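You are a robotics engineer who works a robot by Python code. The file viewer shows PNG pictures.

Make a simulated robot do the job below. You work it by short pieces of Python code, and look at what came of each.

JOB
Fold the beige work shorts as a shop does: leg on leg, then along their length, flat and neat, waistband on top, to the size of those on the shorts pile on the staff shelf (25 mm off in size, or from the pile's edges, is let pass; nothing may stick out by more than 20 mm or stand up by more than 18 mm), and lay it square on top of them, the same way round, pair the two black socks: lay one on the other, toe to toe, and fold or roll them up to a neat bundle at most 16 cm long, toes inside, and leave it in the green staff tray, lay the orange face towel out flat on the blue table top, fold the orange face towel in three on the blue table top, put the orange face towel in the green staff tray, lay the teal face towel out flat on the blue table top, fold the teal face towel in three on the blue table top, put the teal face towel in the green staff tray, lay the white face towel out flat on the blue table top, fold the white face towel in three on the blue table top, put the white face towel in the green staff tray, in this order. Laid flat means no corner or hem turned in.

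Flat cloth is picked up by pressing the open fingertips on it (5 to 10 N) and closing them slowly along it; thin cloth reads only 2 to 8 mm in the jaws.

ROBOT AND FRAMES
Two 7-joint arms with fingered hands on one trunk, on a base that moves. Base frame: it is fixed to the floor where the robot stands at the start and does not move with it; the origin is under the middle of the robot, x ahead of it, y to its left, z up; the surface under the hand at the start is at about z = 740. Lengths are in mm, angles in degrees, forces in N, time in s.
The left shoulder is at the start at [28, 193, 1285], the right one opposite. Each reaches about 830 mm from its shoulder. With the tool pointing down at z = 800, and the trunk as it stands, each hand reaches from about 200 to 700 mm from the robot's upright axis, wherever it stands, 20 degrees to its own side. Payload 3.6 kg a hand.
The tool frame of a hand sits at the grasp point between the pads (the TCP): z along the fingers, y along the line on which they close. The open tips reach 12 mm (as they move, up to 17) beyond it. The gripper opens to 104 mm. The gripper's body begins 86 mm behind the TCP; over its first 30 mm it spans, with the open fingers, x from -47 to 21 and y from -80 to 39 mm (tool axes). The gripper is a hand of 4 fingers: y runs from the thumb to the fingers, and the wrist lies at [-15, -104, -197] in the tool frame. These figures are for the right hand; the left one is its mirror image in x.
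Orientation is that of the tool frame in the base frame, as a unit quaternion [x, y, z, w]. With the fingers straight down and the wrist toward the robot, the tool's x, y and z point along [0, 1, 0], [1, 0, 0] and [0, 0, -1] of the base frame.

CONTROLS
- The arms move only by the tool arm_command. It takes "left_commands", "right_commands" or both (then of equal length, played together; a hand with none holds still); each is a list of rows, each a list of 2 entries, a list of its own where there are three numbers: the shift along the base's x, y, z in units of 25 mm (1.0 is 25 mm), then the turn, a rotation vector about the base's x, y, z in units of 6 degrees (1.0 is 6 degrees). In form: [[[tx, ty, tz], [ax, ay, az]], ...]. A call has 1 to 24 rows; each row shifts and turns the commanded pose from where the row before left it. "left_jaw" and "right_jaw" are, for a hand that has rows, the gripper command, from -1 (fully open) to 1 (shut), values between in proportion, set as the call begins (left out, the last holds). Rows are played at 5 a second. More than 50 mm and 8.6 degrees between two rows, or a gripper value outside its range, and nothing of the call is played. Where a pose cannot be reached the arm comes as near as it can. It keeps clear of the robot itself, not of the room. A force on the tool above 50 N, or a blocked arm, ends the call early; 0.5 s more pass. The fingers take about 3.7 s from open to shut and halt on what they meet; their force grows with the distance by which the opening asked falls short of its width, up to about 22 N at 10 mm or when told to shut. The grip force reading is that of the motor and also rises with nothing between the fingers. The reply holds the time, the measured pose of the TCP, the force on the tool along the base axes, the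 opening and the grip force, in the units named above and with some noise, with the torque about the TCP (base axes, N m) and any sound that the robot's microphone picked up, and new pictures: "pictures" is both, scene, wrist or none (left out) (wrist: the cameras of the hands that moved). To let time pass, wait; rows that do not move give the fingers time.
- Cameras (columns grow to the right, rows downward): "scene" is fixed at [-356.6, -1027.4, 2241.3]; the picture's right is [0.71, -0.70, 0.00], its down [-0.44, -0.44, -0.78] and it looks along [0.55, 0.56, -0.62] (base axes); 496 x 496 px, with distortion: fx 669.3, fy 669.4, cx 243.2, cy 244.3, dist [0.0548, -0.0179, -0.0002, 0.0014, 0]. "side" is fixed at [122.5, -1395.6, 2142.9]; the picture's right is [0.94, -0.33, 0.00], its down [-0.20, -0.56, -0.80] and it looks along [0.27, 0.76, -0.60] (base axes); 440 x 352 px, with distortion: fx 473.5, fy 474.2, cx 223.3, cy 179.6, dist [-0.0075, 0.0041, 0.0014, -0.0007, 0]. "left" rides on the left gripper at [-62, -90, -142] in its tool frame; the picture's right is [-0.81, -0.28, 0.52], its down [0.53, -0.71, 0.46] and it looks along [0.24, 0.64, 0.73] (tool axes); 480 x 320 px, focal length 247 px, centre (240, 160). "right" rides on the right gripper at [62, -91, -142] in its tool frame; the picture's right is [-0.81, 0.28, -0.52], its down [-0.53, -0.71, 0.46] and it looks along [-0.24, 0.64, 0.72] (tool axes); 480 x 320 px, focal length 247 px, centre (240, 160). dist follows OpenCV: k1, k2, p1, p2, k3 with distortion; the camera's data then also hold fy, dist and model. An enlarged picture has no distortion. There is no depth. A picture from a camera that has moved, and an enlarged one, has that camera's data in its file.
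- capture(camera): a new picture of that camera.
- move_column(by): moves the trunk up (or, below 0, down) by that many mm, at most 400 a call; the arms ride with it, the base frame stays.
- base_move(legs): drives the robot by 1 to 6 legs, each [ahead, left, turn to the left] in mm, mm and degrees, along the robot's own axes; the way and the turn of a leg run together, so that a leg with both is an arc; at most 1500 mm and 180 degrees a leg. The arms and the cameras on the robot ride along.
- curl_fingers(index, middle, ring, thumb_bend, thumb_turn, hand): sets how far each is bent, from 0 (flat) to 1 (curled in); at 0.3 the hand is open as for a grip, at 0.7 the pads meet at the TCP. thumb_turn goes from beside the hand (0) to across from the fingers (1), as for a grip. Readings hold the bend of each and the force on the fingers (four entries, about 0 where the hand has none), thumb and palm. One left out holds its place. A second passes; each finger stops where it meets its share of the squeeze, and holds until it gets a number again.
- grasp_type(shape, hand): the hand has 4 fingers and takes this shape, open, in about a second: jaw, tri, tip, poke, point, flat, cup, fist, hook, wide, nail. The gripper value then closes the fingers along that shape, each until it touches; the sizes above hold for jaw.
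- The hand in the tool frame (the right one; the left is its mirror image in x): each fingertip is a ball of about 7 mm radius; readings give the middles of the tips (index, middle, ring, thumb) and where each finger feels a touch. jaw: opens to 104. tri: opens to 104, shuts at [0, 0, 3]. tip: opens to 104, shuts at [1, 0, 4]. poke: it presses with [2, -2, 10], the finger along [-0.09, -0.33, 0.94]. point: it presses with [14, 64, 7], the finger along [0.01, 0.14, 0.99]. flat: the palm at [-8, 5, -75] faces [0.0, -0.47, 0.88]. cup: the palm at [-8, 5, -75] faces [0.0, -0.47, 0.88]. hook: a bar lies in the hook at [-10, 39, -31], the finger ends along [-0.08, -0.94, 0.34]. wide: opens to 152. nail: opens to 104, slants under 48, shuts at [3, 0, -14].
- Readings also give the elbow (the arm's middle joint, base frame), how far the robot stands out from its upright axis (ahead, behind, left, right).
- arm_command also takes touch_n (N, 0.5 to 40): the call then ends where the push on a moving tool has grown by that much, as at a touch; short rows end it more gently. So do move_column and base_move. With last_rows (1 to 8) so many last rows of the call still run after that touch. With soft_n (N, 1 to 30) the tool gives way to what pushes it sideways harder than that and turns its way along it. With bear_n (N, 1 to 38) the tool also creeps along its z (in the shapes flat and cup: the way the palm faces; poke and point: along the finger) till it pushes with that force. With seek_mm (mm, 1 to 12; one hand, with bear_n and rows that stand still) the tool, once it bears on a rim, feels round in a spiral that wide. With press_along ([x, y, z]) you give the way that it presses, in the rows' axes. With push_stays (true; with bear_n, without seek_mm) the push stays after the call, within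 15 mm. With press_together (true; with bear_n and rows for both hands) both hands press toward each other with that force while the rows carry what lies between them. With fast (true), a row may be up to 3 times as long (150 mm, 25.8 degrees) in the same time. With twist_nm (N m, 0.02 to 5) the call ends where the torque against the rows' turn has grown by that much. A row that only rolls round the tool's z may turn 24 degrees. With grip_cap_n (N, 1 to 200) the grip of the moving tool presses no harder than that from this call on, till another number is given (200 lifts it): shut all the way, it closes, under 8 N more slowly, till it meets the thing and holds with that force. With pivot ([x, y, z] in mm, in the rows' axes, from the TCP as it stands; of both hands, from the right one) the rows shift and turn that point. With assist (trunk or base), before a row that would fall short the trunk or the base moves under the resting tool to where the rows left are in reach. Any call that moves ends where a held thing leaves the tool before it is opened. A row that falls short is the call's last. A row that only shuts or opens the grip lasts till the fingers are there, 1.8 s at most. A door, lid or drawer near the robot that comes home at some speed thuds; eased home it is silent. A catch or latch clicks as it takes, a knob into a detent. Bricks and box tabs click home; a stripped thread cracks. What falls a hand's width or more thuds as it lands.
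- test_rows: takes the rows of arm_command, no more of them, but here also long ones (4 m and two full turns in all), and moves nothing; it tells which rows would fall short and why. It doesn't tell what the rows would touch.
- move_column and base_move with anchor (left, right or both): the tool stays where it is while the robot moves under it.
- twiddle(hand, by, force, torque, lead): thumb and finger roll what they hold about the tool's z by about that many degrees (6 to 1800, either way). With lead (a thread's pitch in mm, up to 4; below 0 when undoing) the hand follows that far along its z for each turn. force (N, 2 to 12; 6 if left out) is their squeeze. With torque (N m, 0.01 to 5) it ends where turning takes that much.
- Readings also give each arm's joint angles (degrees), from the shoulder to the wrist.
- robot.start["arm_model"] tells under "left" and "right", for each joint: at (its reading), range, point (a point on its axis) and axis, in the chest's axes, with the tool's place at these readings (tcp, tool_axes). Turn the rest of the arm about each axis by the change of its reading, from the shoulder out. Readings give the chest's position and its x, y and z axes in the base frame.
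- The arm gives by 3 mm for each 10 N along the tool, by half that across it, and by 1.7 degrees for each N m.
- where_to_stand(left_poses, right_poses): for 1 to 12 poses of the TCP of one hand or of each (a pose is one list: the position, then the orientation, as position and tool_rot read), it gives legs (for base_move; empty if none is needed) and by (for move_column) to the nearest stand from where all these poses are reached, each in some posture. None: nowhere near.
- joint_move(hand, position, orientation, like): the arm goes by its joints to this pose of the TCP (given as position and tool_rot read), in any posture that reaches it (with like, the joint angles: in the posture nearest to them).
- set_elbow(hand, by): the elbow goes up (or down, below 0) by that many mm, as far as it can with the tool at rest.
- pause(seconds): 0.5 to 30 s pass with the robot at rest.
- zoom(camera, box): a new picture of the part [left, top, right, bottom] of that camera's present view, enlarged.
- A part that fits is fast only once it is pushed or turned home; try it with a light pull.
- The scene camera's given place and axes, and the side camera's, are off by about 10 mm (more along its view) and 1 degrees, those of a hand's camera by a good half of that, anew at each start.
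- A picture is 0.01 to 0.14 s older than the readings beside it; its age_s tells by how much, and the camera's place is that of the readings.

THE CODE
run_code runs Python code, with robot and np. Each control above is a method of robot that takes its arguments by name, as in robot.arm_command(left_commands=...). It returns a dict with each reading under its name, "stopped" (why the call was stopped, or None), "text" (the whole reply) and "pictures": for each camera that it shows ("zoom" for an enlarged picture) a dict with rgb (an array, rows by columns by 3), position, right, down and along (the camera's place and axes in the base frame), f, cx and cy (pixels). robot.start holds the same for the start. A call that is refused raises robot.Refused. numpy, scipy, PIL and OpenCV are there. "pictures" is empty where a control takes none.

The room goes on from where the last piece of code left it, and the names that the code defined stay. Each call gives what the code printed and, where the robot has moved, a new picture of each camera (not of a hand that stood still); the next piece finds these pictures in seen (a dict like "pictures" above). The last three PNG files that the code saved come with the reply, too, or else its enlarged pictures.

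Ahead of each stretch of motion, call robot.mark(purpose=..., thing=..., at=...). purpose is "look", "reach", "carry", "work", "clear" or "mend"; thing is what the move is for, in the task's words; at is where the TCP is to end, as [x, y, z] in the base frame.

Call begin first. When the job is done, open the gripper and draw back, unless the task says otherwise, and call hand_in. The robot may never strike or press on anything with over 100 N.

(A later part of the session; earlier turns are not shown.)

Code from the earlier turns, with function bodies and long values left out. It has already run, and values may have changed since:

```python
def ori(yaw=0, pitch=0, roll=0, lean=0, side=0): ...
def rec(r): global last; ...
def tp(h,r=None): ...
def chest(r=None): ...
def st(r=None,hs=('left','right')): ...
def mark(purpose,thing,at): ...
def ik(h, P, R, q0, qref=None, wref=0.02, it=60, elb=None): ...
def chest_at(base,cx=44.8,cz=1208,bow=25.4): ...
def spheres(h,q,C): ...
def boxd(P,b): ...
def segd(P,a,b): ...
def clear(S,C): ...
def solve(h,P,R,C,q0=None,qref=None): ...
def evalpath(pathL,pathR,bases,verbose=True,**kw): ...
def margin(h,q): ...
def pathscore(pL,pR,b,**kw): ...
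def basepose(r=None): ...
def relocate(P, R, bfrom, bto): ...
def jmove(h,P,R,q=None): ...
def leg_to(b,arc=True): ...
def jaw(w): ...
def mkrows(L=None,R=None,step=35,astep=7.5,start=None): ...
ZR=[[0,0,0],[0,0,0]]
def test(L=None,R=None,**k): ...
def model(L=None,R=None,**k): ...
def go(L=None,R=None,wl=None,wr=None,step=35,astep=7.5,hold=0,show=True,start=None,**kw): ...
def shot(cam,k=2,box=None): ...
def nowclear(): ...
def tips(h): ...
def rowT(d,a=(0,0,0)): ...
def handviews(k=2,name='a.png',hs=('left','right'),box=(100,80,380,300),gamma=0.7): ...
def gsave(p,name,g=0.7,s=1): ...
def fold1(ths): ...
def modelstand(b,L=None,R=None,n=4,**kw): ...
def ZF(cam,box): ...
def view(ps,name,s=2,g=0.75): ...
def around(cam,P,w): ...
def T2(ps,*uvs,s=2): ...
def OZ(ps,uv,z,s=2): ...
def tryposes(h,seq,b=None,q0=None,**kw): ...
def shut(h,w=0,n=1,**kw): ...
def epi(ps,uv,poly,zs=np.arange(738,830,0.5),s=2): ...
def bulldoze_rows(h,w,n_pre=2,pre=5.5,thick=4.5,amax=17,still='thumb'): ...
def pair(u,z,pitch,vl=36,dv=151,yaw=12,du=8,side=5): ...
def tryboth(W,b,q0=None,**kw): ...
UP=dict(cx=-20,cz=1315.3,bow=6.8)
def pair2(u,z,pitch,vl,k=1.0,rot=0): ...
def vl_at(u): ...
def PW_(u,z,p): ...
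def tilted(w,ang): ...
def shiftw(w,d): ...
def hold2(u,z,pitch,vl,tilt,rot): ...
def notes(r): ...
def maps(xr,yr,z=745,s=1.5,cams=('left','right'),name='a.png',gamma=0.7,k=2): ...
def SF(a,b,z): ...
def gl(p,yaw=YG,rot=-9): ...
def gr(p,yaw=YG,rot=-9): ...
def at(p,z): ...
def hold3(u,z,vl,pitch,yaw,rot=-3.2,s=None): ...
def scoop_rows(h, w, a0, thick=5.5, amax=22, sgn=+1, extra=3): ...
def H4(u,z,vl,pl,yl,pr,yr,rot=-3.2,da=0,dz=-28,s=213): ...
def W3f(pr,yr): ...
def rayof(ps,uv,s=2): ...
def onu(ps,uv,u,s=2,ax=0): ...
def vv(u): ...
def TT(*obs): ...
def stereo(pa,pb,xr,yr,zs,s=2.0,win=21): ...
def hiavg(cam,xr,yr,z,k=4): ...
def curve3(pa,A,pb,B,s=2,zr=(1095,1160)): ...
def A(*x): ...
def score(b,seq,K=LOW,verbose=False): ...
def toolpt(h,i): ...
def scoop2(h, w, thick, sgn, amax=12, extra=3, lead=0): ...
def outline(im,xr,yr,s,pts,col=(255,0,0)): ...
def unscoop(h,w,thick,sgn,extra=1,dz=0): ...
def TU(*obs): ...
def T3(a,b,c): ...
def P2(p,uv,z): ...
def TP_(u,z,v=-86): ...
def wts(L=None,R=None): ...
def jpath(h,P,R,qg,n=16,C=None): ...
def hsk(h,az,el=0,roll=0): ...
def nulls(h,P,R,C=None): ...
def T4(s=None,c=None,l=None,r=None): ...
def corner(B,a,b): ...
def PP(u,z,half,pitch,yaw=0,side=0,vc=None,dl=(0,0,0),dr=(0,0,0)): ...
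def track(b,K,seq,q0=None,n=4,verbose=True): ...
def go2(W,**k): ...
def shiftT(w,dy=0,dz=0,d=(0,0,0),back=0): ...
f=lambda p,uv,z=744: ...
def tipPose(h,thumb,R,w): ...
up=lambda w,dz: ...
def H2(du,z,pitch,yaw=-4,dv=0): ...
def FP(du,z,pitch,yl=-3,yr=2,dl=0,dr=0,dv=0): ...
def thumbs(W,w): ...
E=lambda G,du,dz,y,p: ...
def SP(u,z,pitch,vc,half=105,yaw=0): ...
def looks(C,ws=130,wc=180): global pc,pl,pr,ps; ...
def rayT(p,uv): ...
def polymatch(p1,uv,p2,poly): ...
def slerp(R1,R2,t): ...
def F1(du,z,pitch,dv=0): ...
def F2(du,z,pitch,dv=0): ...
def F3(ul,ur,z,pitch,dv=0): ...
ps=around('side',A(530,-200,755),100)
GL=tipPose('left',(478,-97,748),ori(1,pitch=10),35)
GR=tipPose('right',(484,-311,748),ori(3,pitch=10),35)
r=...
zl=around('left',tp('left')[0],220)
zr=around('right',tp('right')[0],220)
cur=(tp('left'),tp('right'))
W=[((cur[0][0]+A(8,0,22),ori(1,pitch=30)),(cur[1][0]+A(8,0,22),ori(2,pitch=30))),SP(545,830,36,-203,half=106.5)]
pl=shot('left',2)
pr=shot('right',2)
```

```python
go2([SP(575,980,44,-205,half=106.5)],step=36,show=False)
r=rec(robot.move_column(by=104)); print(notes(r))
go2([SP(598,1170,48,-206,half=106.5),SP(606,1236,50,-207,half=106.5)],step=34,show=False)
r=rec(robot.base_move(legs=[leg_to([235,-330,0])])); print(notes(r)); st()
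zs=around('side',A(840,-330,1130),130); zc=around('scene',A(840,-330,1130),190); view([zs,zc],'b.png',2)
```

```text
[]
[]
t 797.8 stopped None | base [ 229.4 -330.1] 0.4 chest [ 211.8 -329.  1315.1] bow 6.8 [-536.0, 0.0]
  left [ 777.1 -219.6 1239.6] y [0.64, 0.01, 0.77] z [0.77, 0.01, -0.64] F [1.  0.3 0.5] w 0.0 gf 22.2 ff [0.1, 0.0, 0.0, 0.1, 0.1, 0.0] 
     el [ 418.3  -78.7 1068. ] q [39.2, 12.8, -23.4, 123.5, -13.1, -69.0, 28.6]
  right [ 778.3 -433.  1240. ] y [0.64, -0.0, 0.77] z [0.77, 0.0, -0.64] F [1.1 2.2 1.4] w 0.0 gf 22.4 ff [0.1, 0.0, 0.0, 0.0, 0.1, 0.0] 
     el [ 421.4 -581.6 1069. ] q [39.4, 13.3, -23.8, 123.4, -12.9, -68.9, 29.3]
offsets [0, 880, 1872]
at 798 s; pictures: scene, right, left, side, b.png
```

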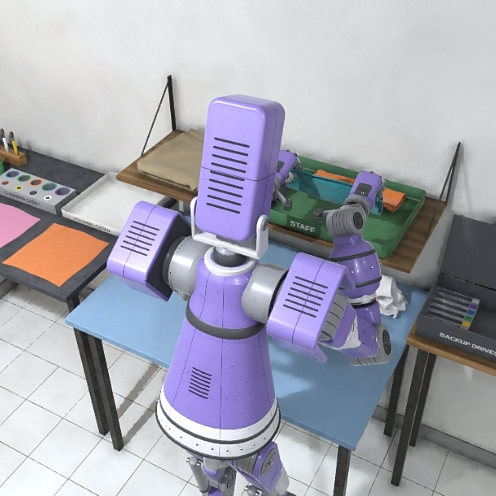

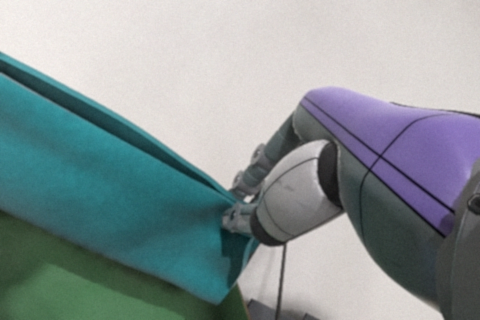

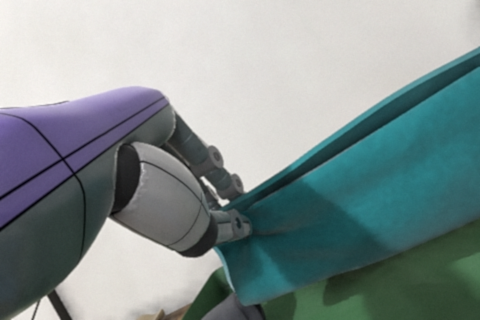

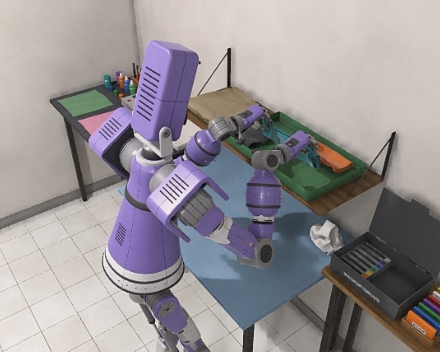

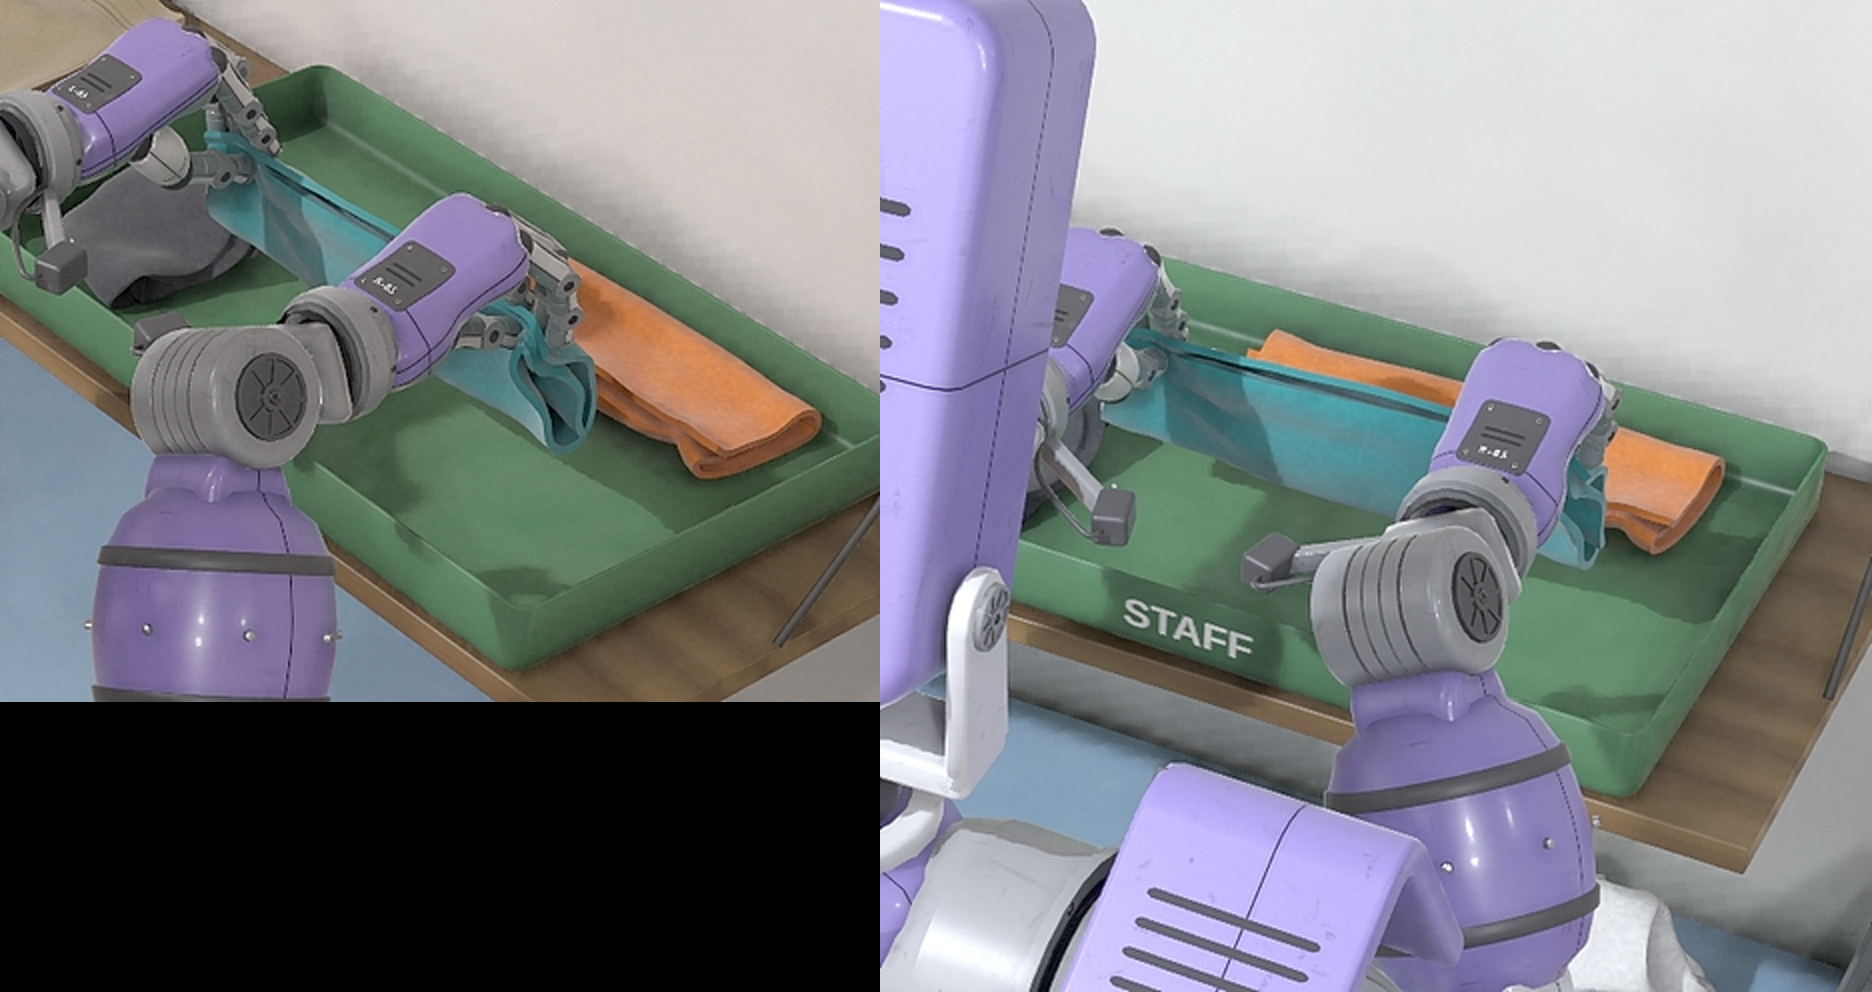

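```python
VT=-340; b=(229,-330,0)
print('orange near edge',P2(zs,(700,476),1098),P2(zs,(640,435),1098))
W=[SP(850,1205,48,VT,106.5),SP(872,1184,46,VT,106.5),SP(873,1168,44,VT,106.5),SP(861,1151,40,VT,106.5),SP(845,1133,35,VT,106.5),SP(833,1118,30,VT,106.5)]
print(score(b,W,UP))
mark('carry','teal face towel',W[-1][0][0])
go2(W[:2],step=30,show=False)
go2(W[2:],step=12)
zs=around('side',A(860,-330,1110),130); zc=around('scene',A(860,-330,1110),190); view([zs,zc],'b.png',2)
pl=shot('left',2);pr=shot('right',2)
view([pl,pr],'a.png',1)
```

```text
orange near edge [ 905. -471. 1098.] [ 908. -423. 1098.]
{'e': 0, 'env': 20, 'body': 179, 'jm': 39, 'arms': 37}
t 801.5 stopped None | base [ 230.  -331.5] 0.1 chest [ 213.6 -330.  1314.9] bow 6.9 [-536.0, 0.0]
  left [ 831.9 -233.6 1118.1] y [0.87, -0.01, 0.5] z [0.5, -0.0, -0.87] F [-0.1 -0.5  2.8] w 0.0 gf 22.0 ff [0.1, 0.0, 0.0, 0.0, 0.0, 0.0] 
     el [ 441.   -76.3 1086. ] q [44.8, 13.7, -28.9, 101.5, -2.8, -69.6, 32.3]
  right [ 833.1 -446.2 1117.5] y [0.87, -0.0, 0.5] z [0.5, 0.0, -0.87] F [1.1 1.6 3.4] w 0.0 gf 21.6 ff [0.0, 0.0, 0.1, 0.0, 0.0, 0.1] 
     el [ 433.6 -579.1 1077. ] q [42.1, 12.7, -23.1, 102.5, -2.3, -68.6, 27.2]
offsets [0, 880, 1872]
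offsets [0, 960, 1920]
at 802 s; pictures: scene, right, left, side, b.png, a.png
```

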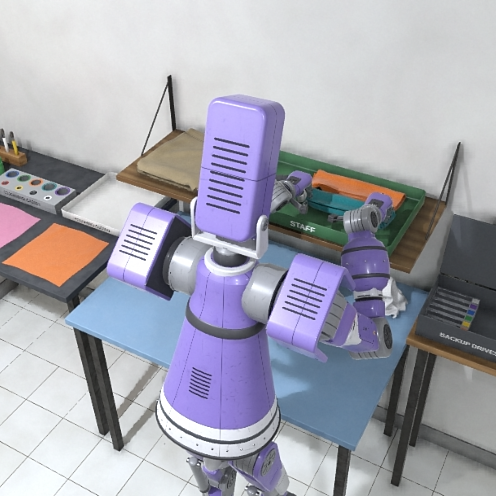

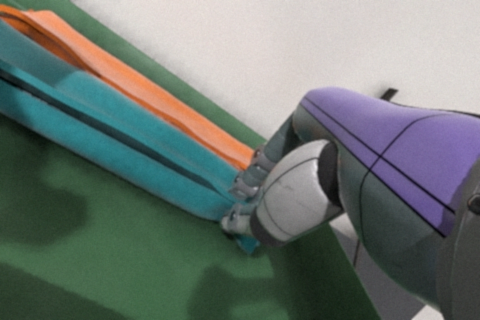

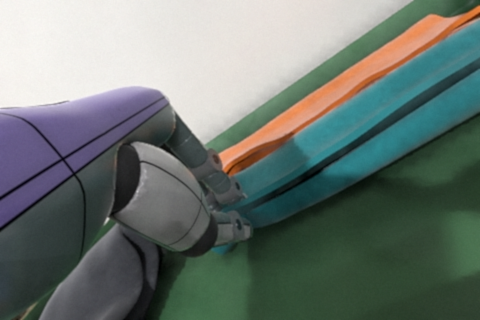

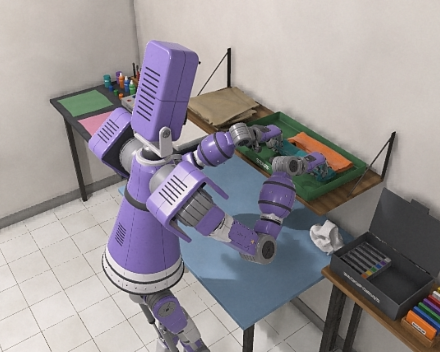

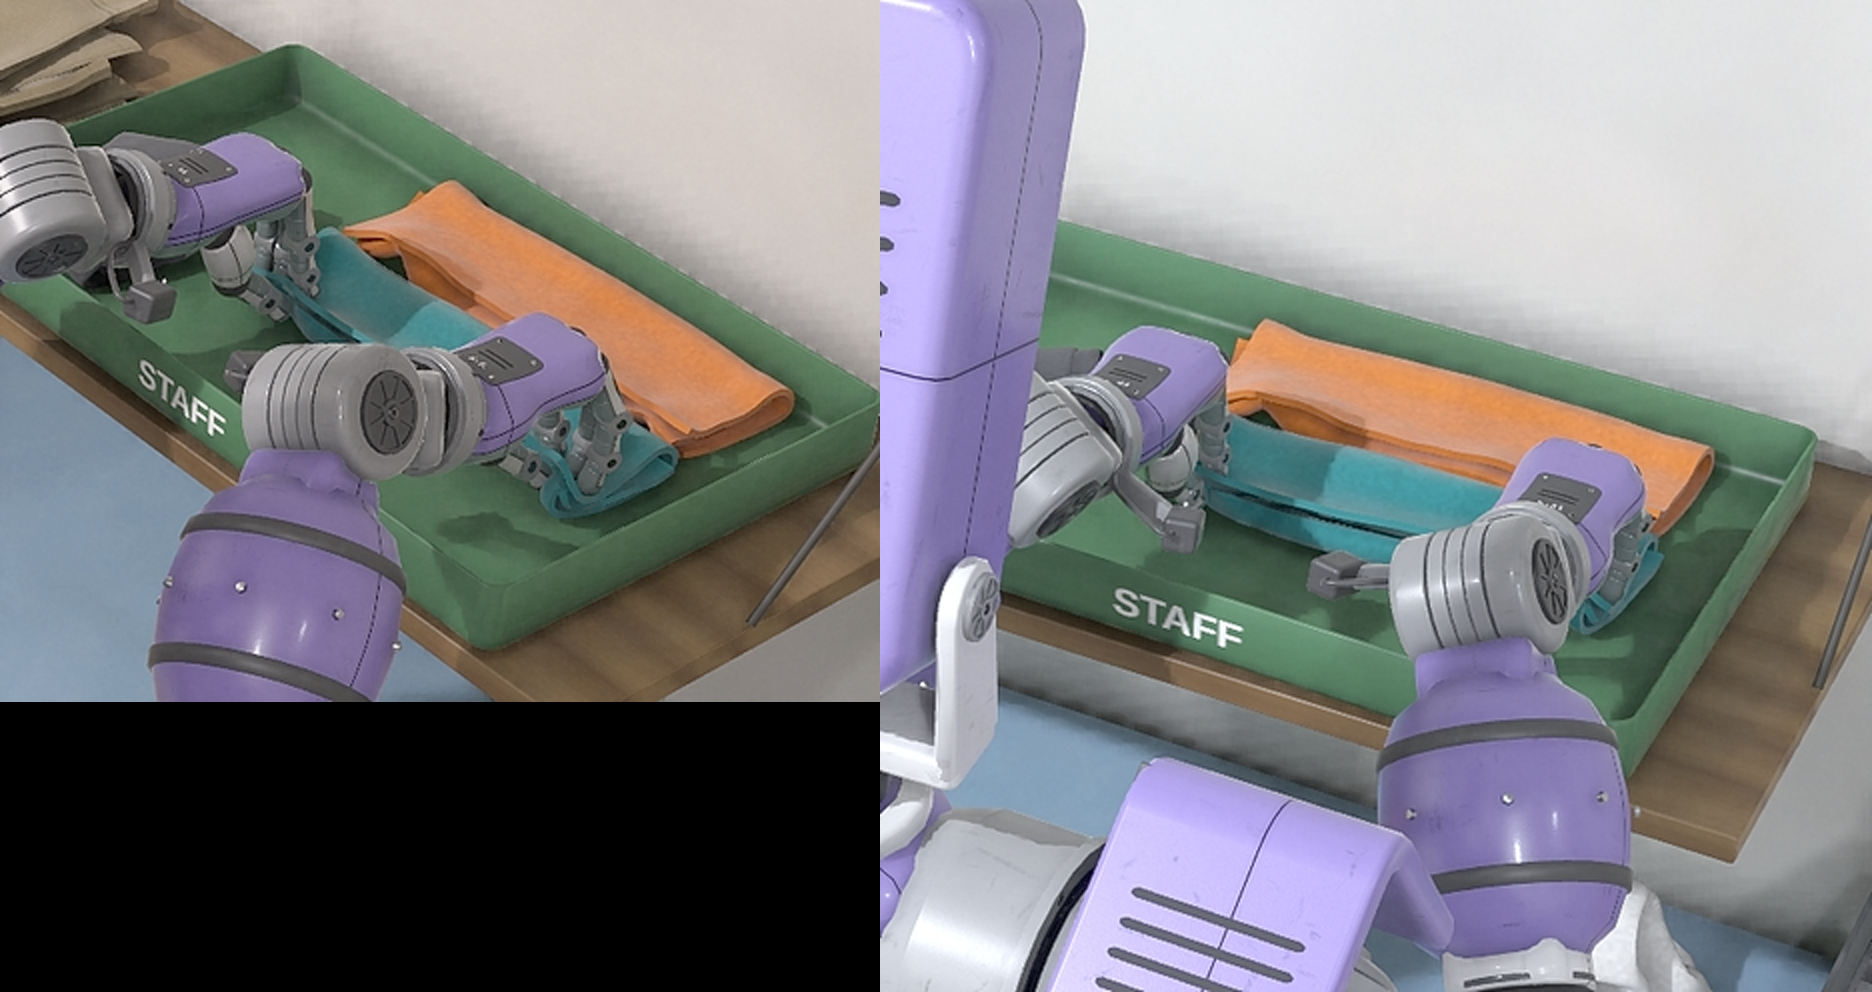

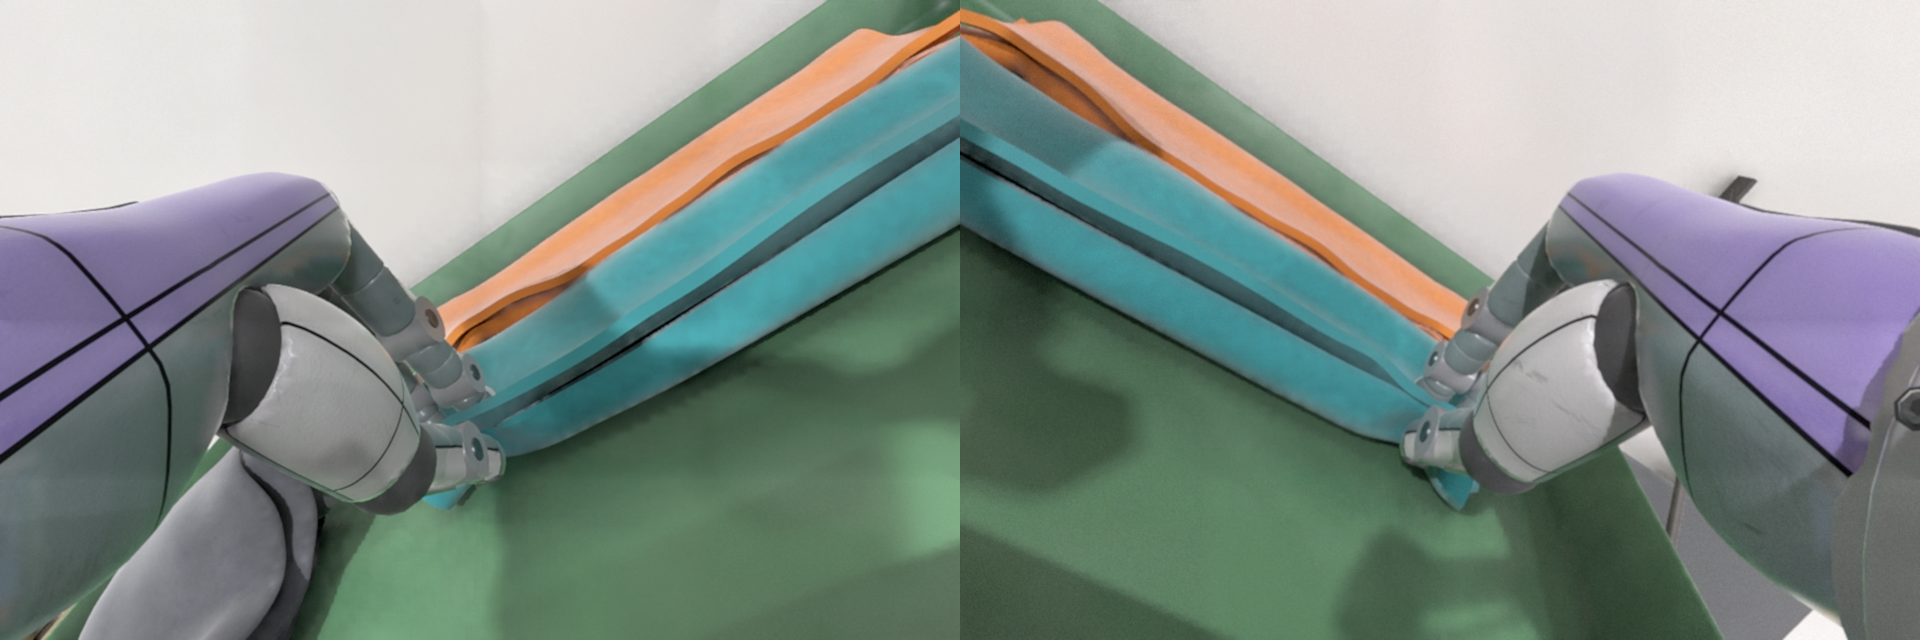

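```python
cur=(tp('left'),tp('right'))
W0=shiftT(cur,d=(5,0,0)); go2([W0],step=6,show=False)
mark('clear','teal face towel',A(790,-215,1200))
go2([shiftT(W0,dy=6)],wl=24,wr=24,step=2,hold=1,show=False)
go2([SP(824,1131,30,VT,106.5),SP(803,1162,32,VT,106.5),SP(778,1205,34,VT,half=125)],step=22)
zs=around('side',A(860,-330,1110),130); zc=around('scene',A(860,-330,1110),190); view([zs,zc],'b.png',2)
pl=shot('left',2);pr=shot('right',2)
view([pl,pr],'a.png',1)
```

```text
t 806.4 stopped None | base [ 230.1 -331.5] 0.1 chest [ 213.8 -329.9 1315.1] bow 6.9 [-536.0, 0.0]
  left [ 778.1 -214.7 1204.9] y [0.83, -0.0, 0.56] z [0.56, -0.01, -0.83] F [0.8 0.6 0.4] w 24.3 gf 0.1 ff [0.0, 0.0, 0.0, 0.1, 0.0, 0.0] 
     el [ 444.2  -55.3 1097. ] q [46.4, 17.3, -25.3, 119.5, 0.8, -83.4, 30.5]
  right [ 777.7 -464.4 1204.9] y [0.83, -0.0, 0.56] z [0.56, -0.0, -0.83] F [0.9 0.8 1.1] w 23.9 gf 0.1 ff [0.0, 0.0, 0.0, 0.1, 0.0, 0.1] 
     el [ 438.9 -599.5 1088. ] q [44.0, 16.3, -20.0, 120.5, 1.3, -83.5, 25.4]
offsets [0, 880, 1872]
offsets [0, 960, 1920]
at 806 s; pictures: scene, right, left, side, b.png, a.png
```

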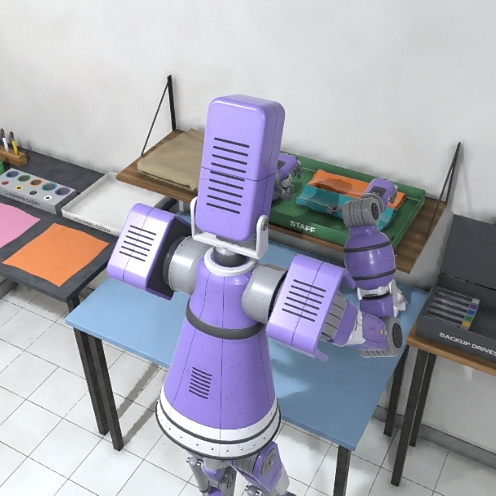

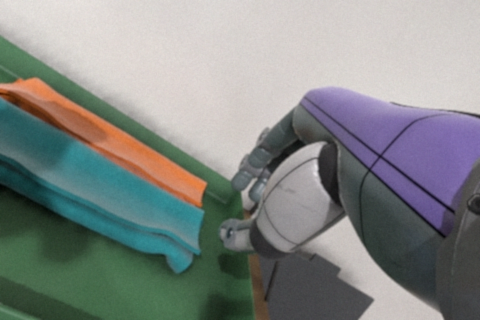

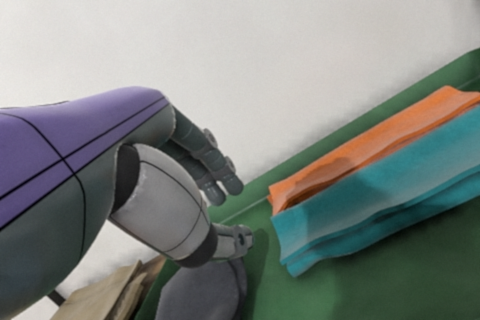

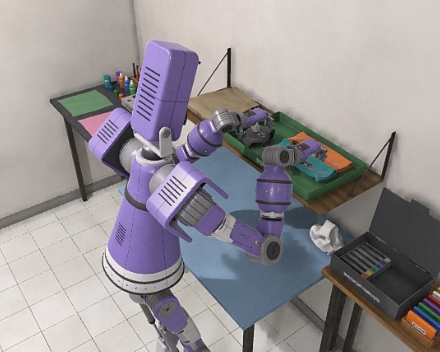

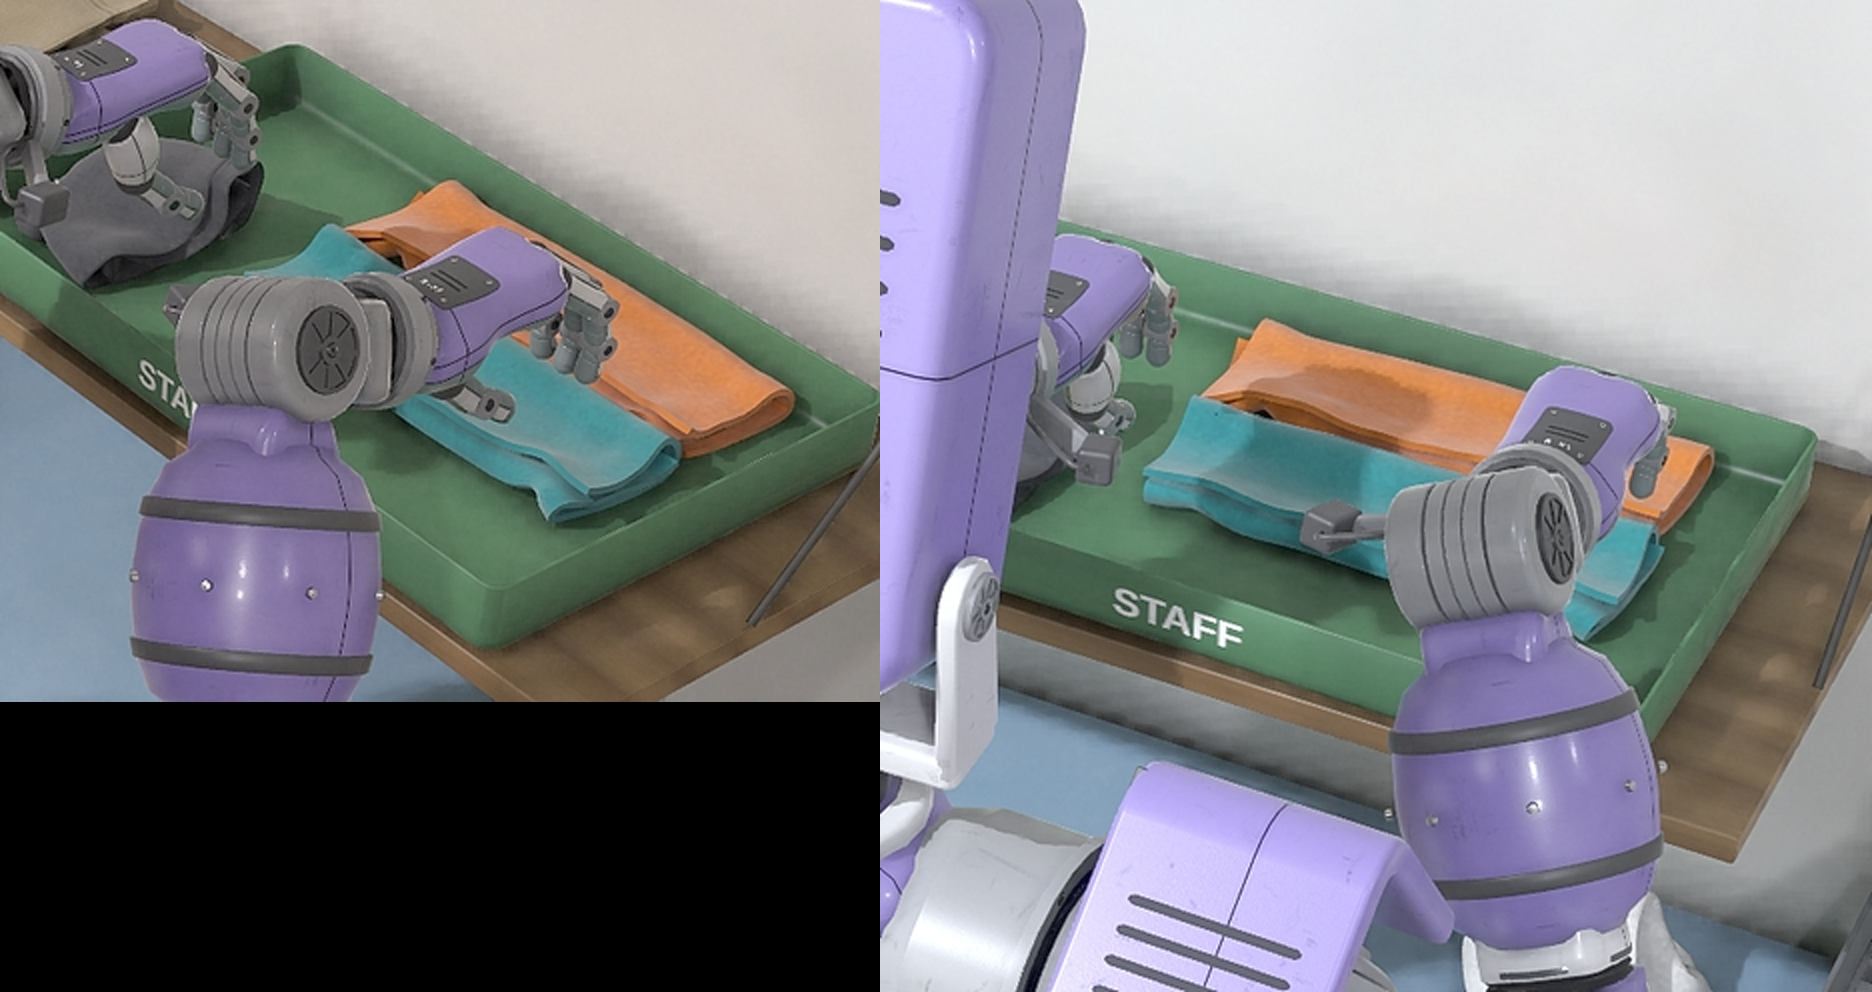

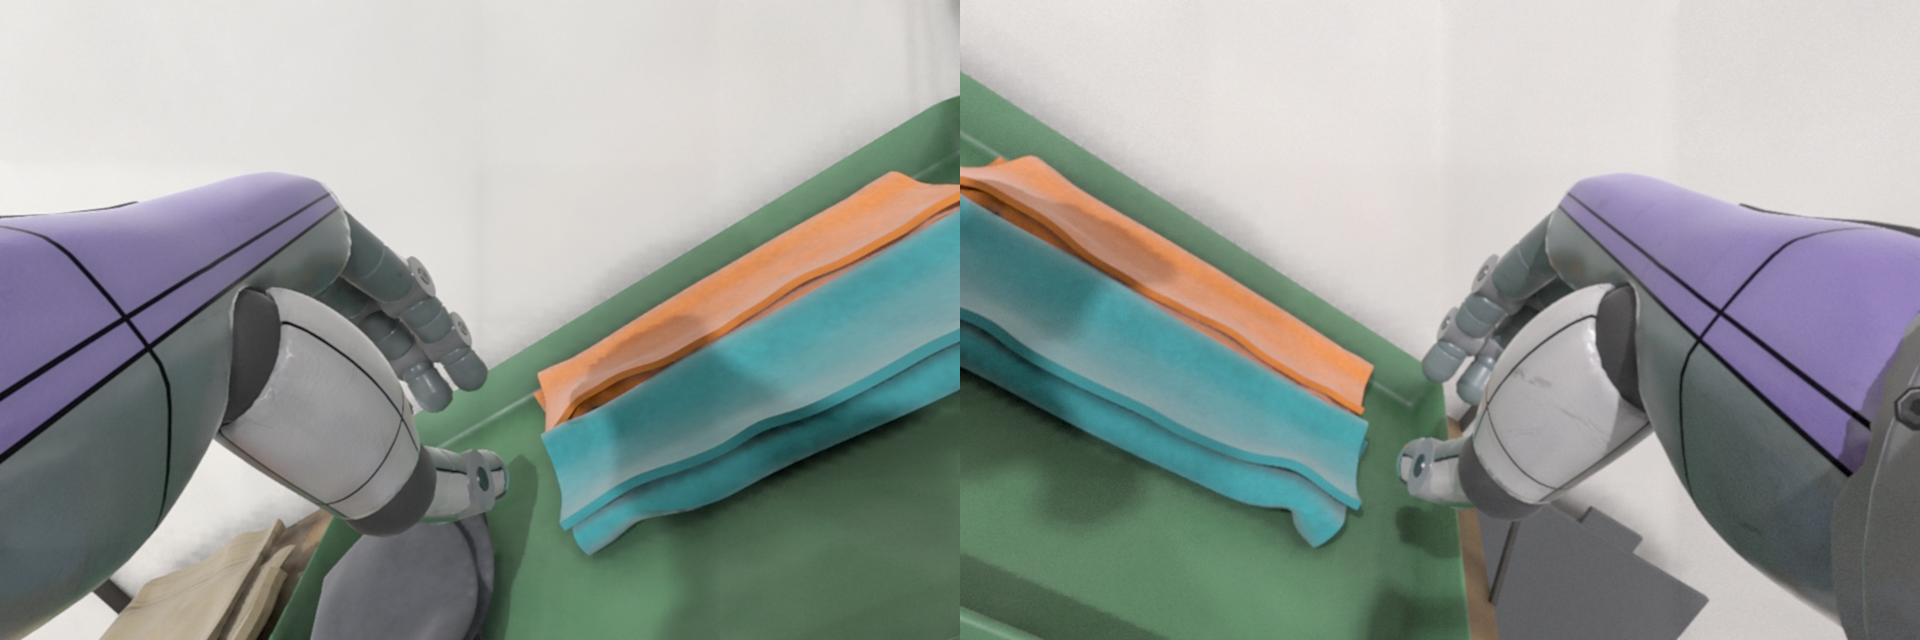

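```python
WL=[(A(725,-90,1208),ori(10,pitch=32)),(A(660,10,1170),ori(18,pitch=28)),(A(646,10,1060),ori(15,pitch=30)),(A(668,-120,995),ori(-8,pitch=36))]
WR=[(A(725,-580,1205),ori(-10,pitch=32)),(A(658,-668,1165),ori(-18,pitch=28)),(A(645,-668,1060),ori(-15,pitch=30)),(A(672,-585,1005),ori(0,pitch=34))]
t=test(WL,WR)
if 'every row' in t['text']:
    mark('reach','white face towel',A(672,-585,870))
    r=go(WL,WR,wl=40,wr=40,step=42,show=False)
    if not r['stopped']:
        r=rec(robot.move_column(by=-135)); print(notes(r)); st()
    TC=A(925,-465,780)
    pl=around('left',TC,140); pr=around('right',TC,170); ps=around('side',TC,60); pc=around('scene',TC,85)
    view([pl,pr],'a.png',2,1.0); view([ps,pc],'b.png',2,1.1)
```

```text
test 15 every row is in reach
left fingertips at the last pose, as now bent (base frame): [[692.0, 78.0, 1003.0], [690.0, 94.0, 1004.0], [684.0, 110.0, 1006.0], [659.0, 78.0, 981.0]]
right fingertips at the last pose, as now bent (base frame): [[829.0, -352.0, 1013.0], [834.0, -369.0, 1012.0], [837.0, -385.0, 1016.0], [800.0, -368.0, 992.0]]
[]
t 812.3 stopped None | base [ 230.1 -331.5] 0.1 chest [ 283.6 -329.7 1176.7] bow 28.2 [-401.0, 135.0]
  left [ 667.9 -119.8  861.3] y [0.8, -0.11, 0.59] z [0.58, -0.08, -0.81] F [1.1 1.2 0.1] w 38.2 gf 0.1 ff [0.0, 0.0, 0.1, 0.1, 0.0, 0.0] 
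     el [196.5  -3.6 903. ] q [1.0, 25.2, 1.7, 136.9, 7.5, -34.7, 16.5]
  right [ 672.5 -585.2  871.5] y [0.83, -0.0, 0.56] z [0.56, 0.01, -0.83] F [0.9 1.1 0.8] w 38.6 gf 0.0 ff [0.0, 0.0, 0.0, 0.0, 0.0, 0.1] 
     el [ 200.8 -642.8  896. ] q [1.9, 21.8, 9.2, 138.2, 9.5, -41.8, 16.1]
offsets [0, 960, 1920]
offsets [0, 880, 1872]
at 812 s; pictures: scene, right, left, side, a.png, b.png
```

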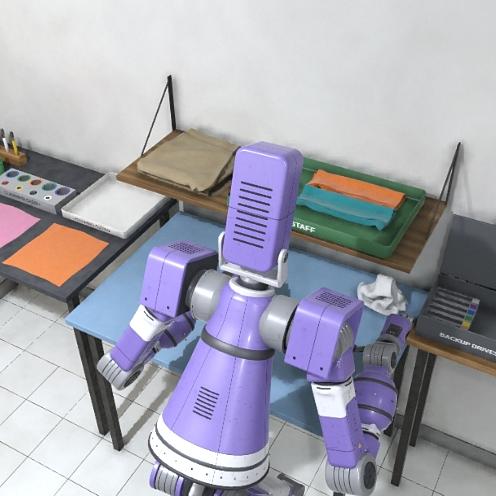

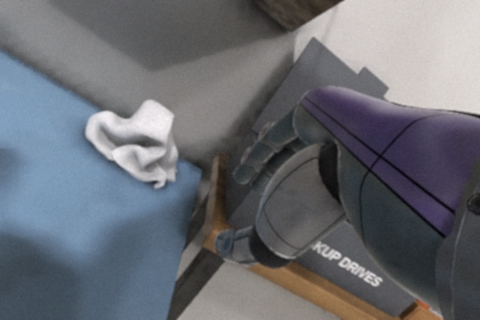

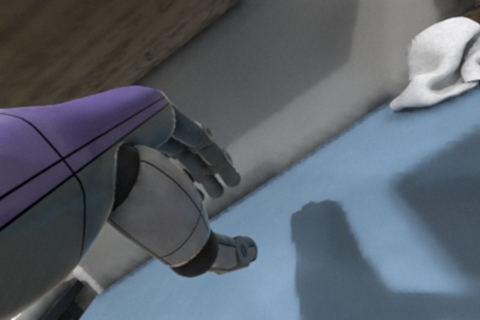

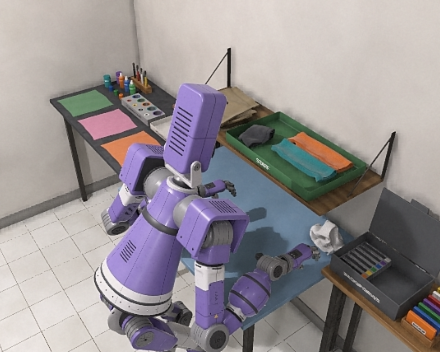

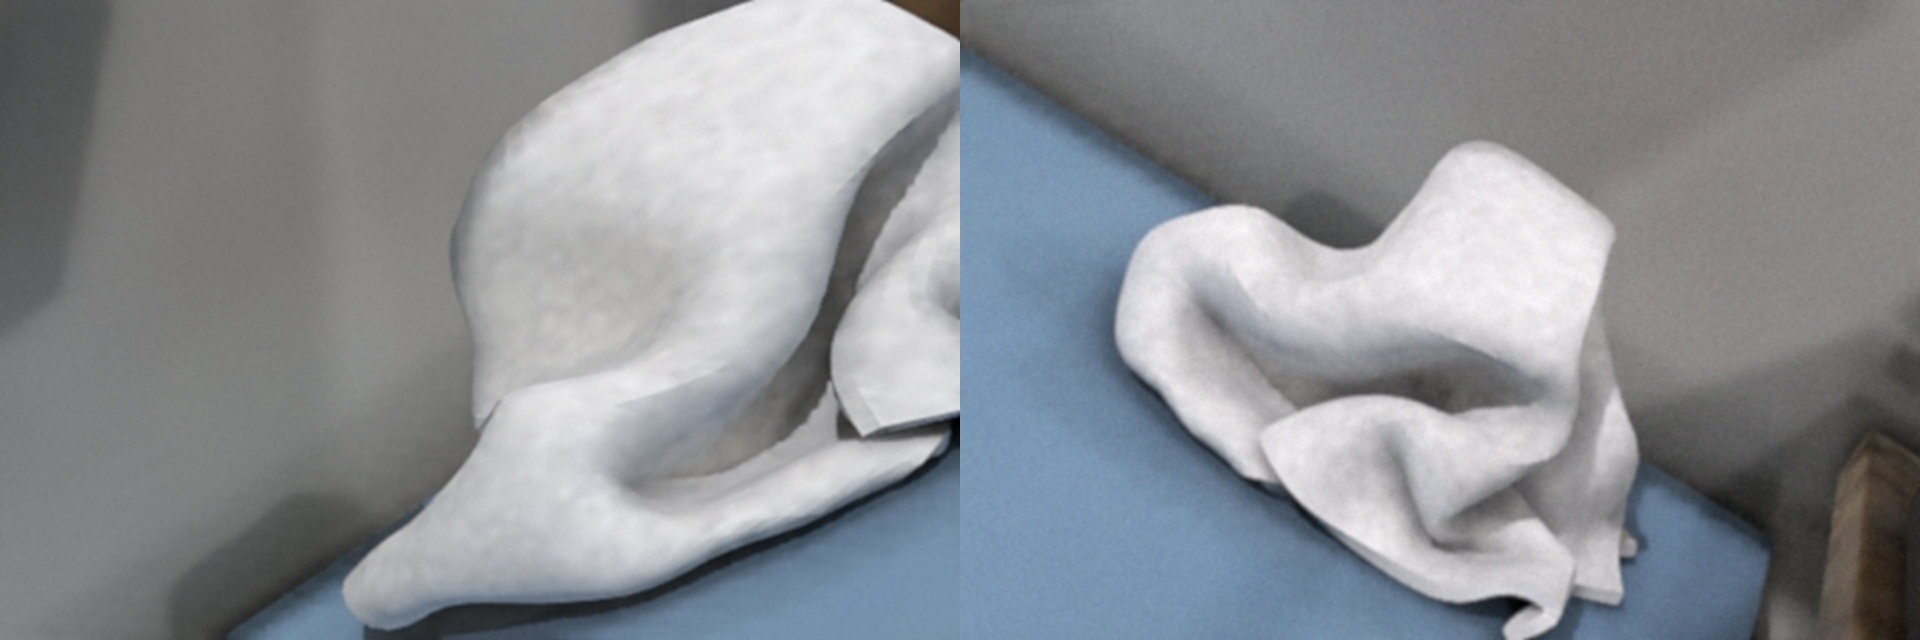

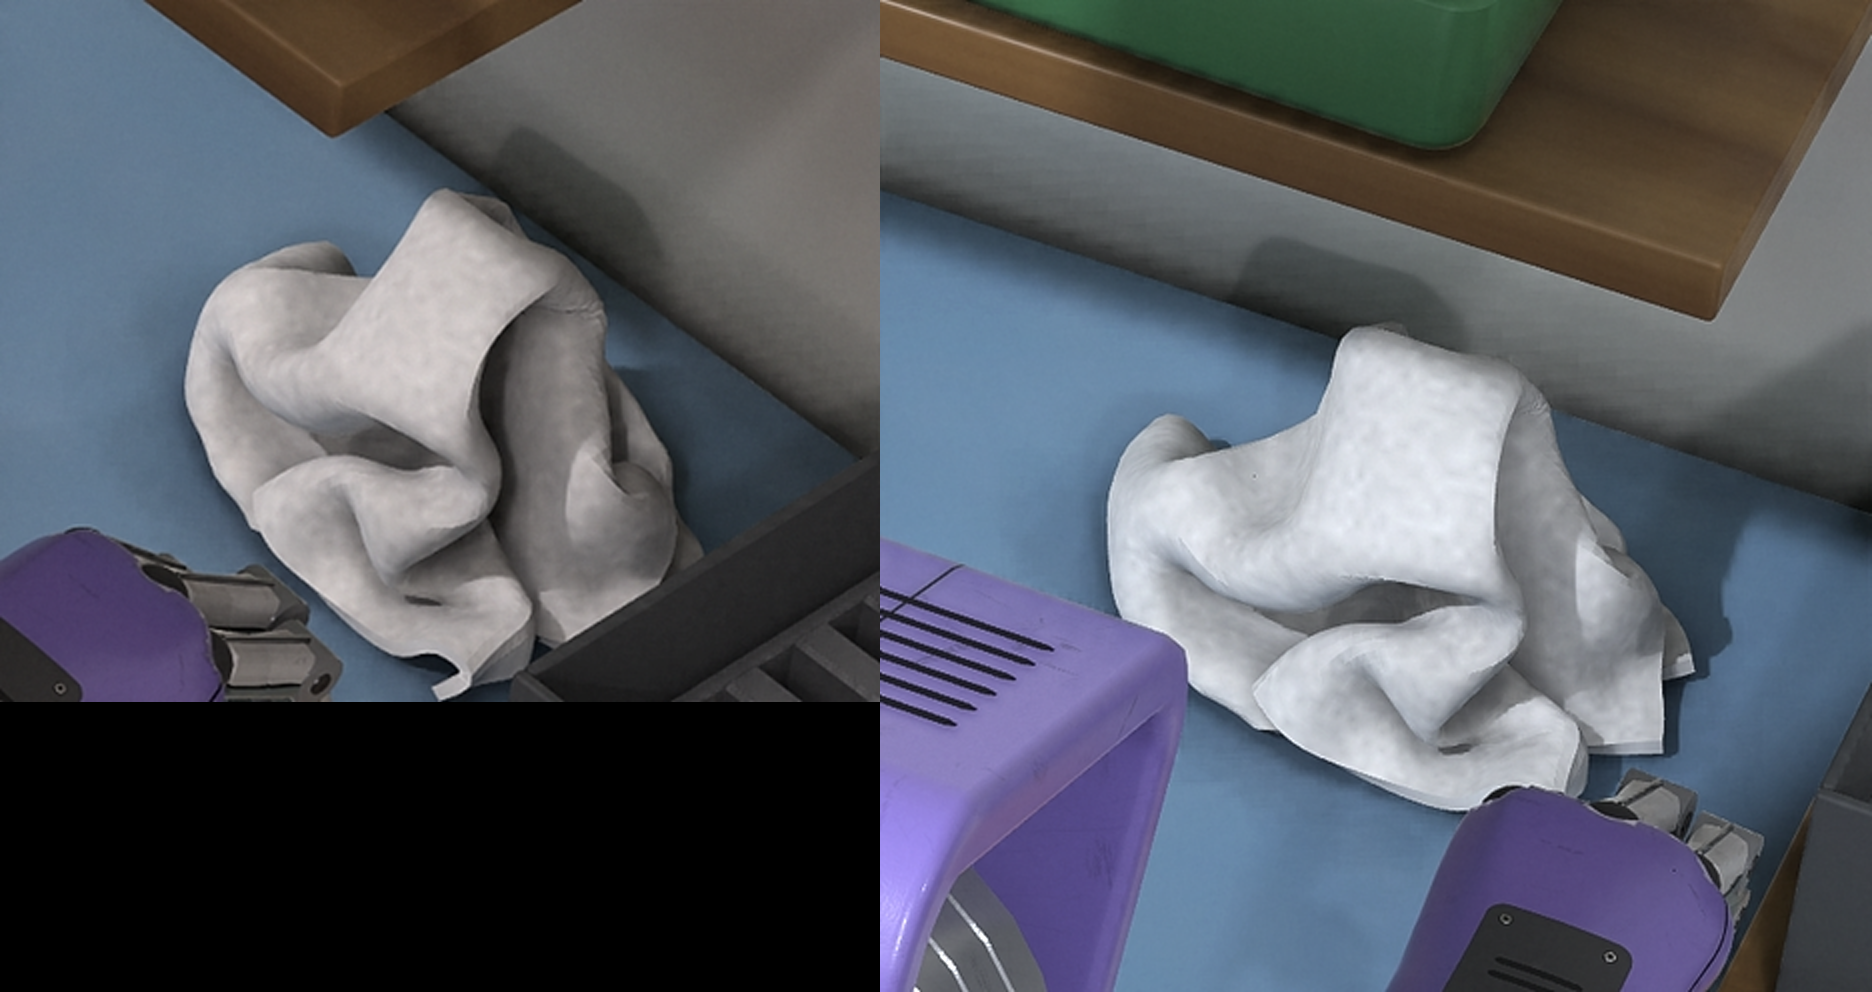

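```python
C1=T4(s=(255,492),c=(375,690),l=(865,430),r=(302,438)); print(C1)
print('C2',T4(s=(437,692),r=(575,632)),'C3',T4(c=(782,748),r=(660,598)))
C=C1[0]
zr=around('right',C+A(5,-15,0),80); zl=around('left',C,80); zs=around('side',C+A(5,-15,0),36); zc=around('scene',C+A(5,-15,0),45)
view([zl,zr],'a.png',2,1.3); view([zs,zc],'b.png',2,1.3)
```

```text
(array([ 867.6, -450.9,  751.6]), array([1.1, 1.5, 4.6, 2.2]))
C2 (array([ 854.5, -534.5,  746.4]), array([0.3, 0.3])) C3 (array([ 908.7, -552.6,  739.6]), array([1., 1.]))
offsets [0, 960, 1920]
offsets [0, 880, 1872]
at 812 s; pictures: a.png, b.png
```

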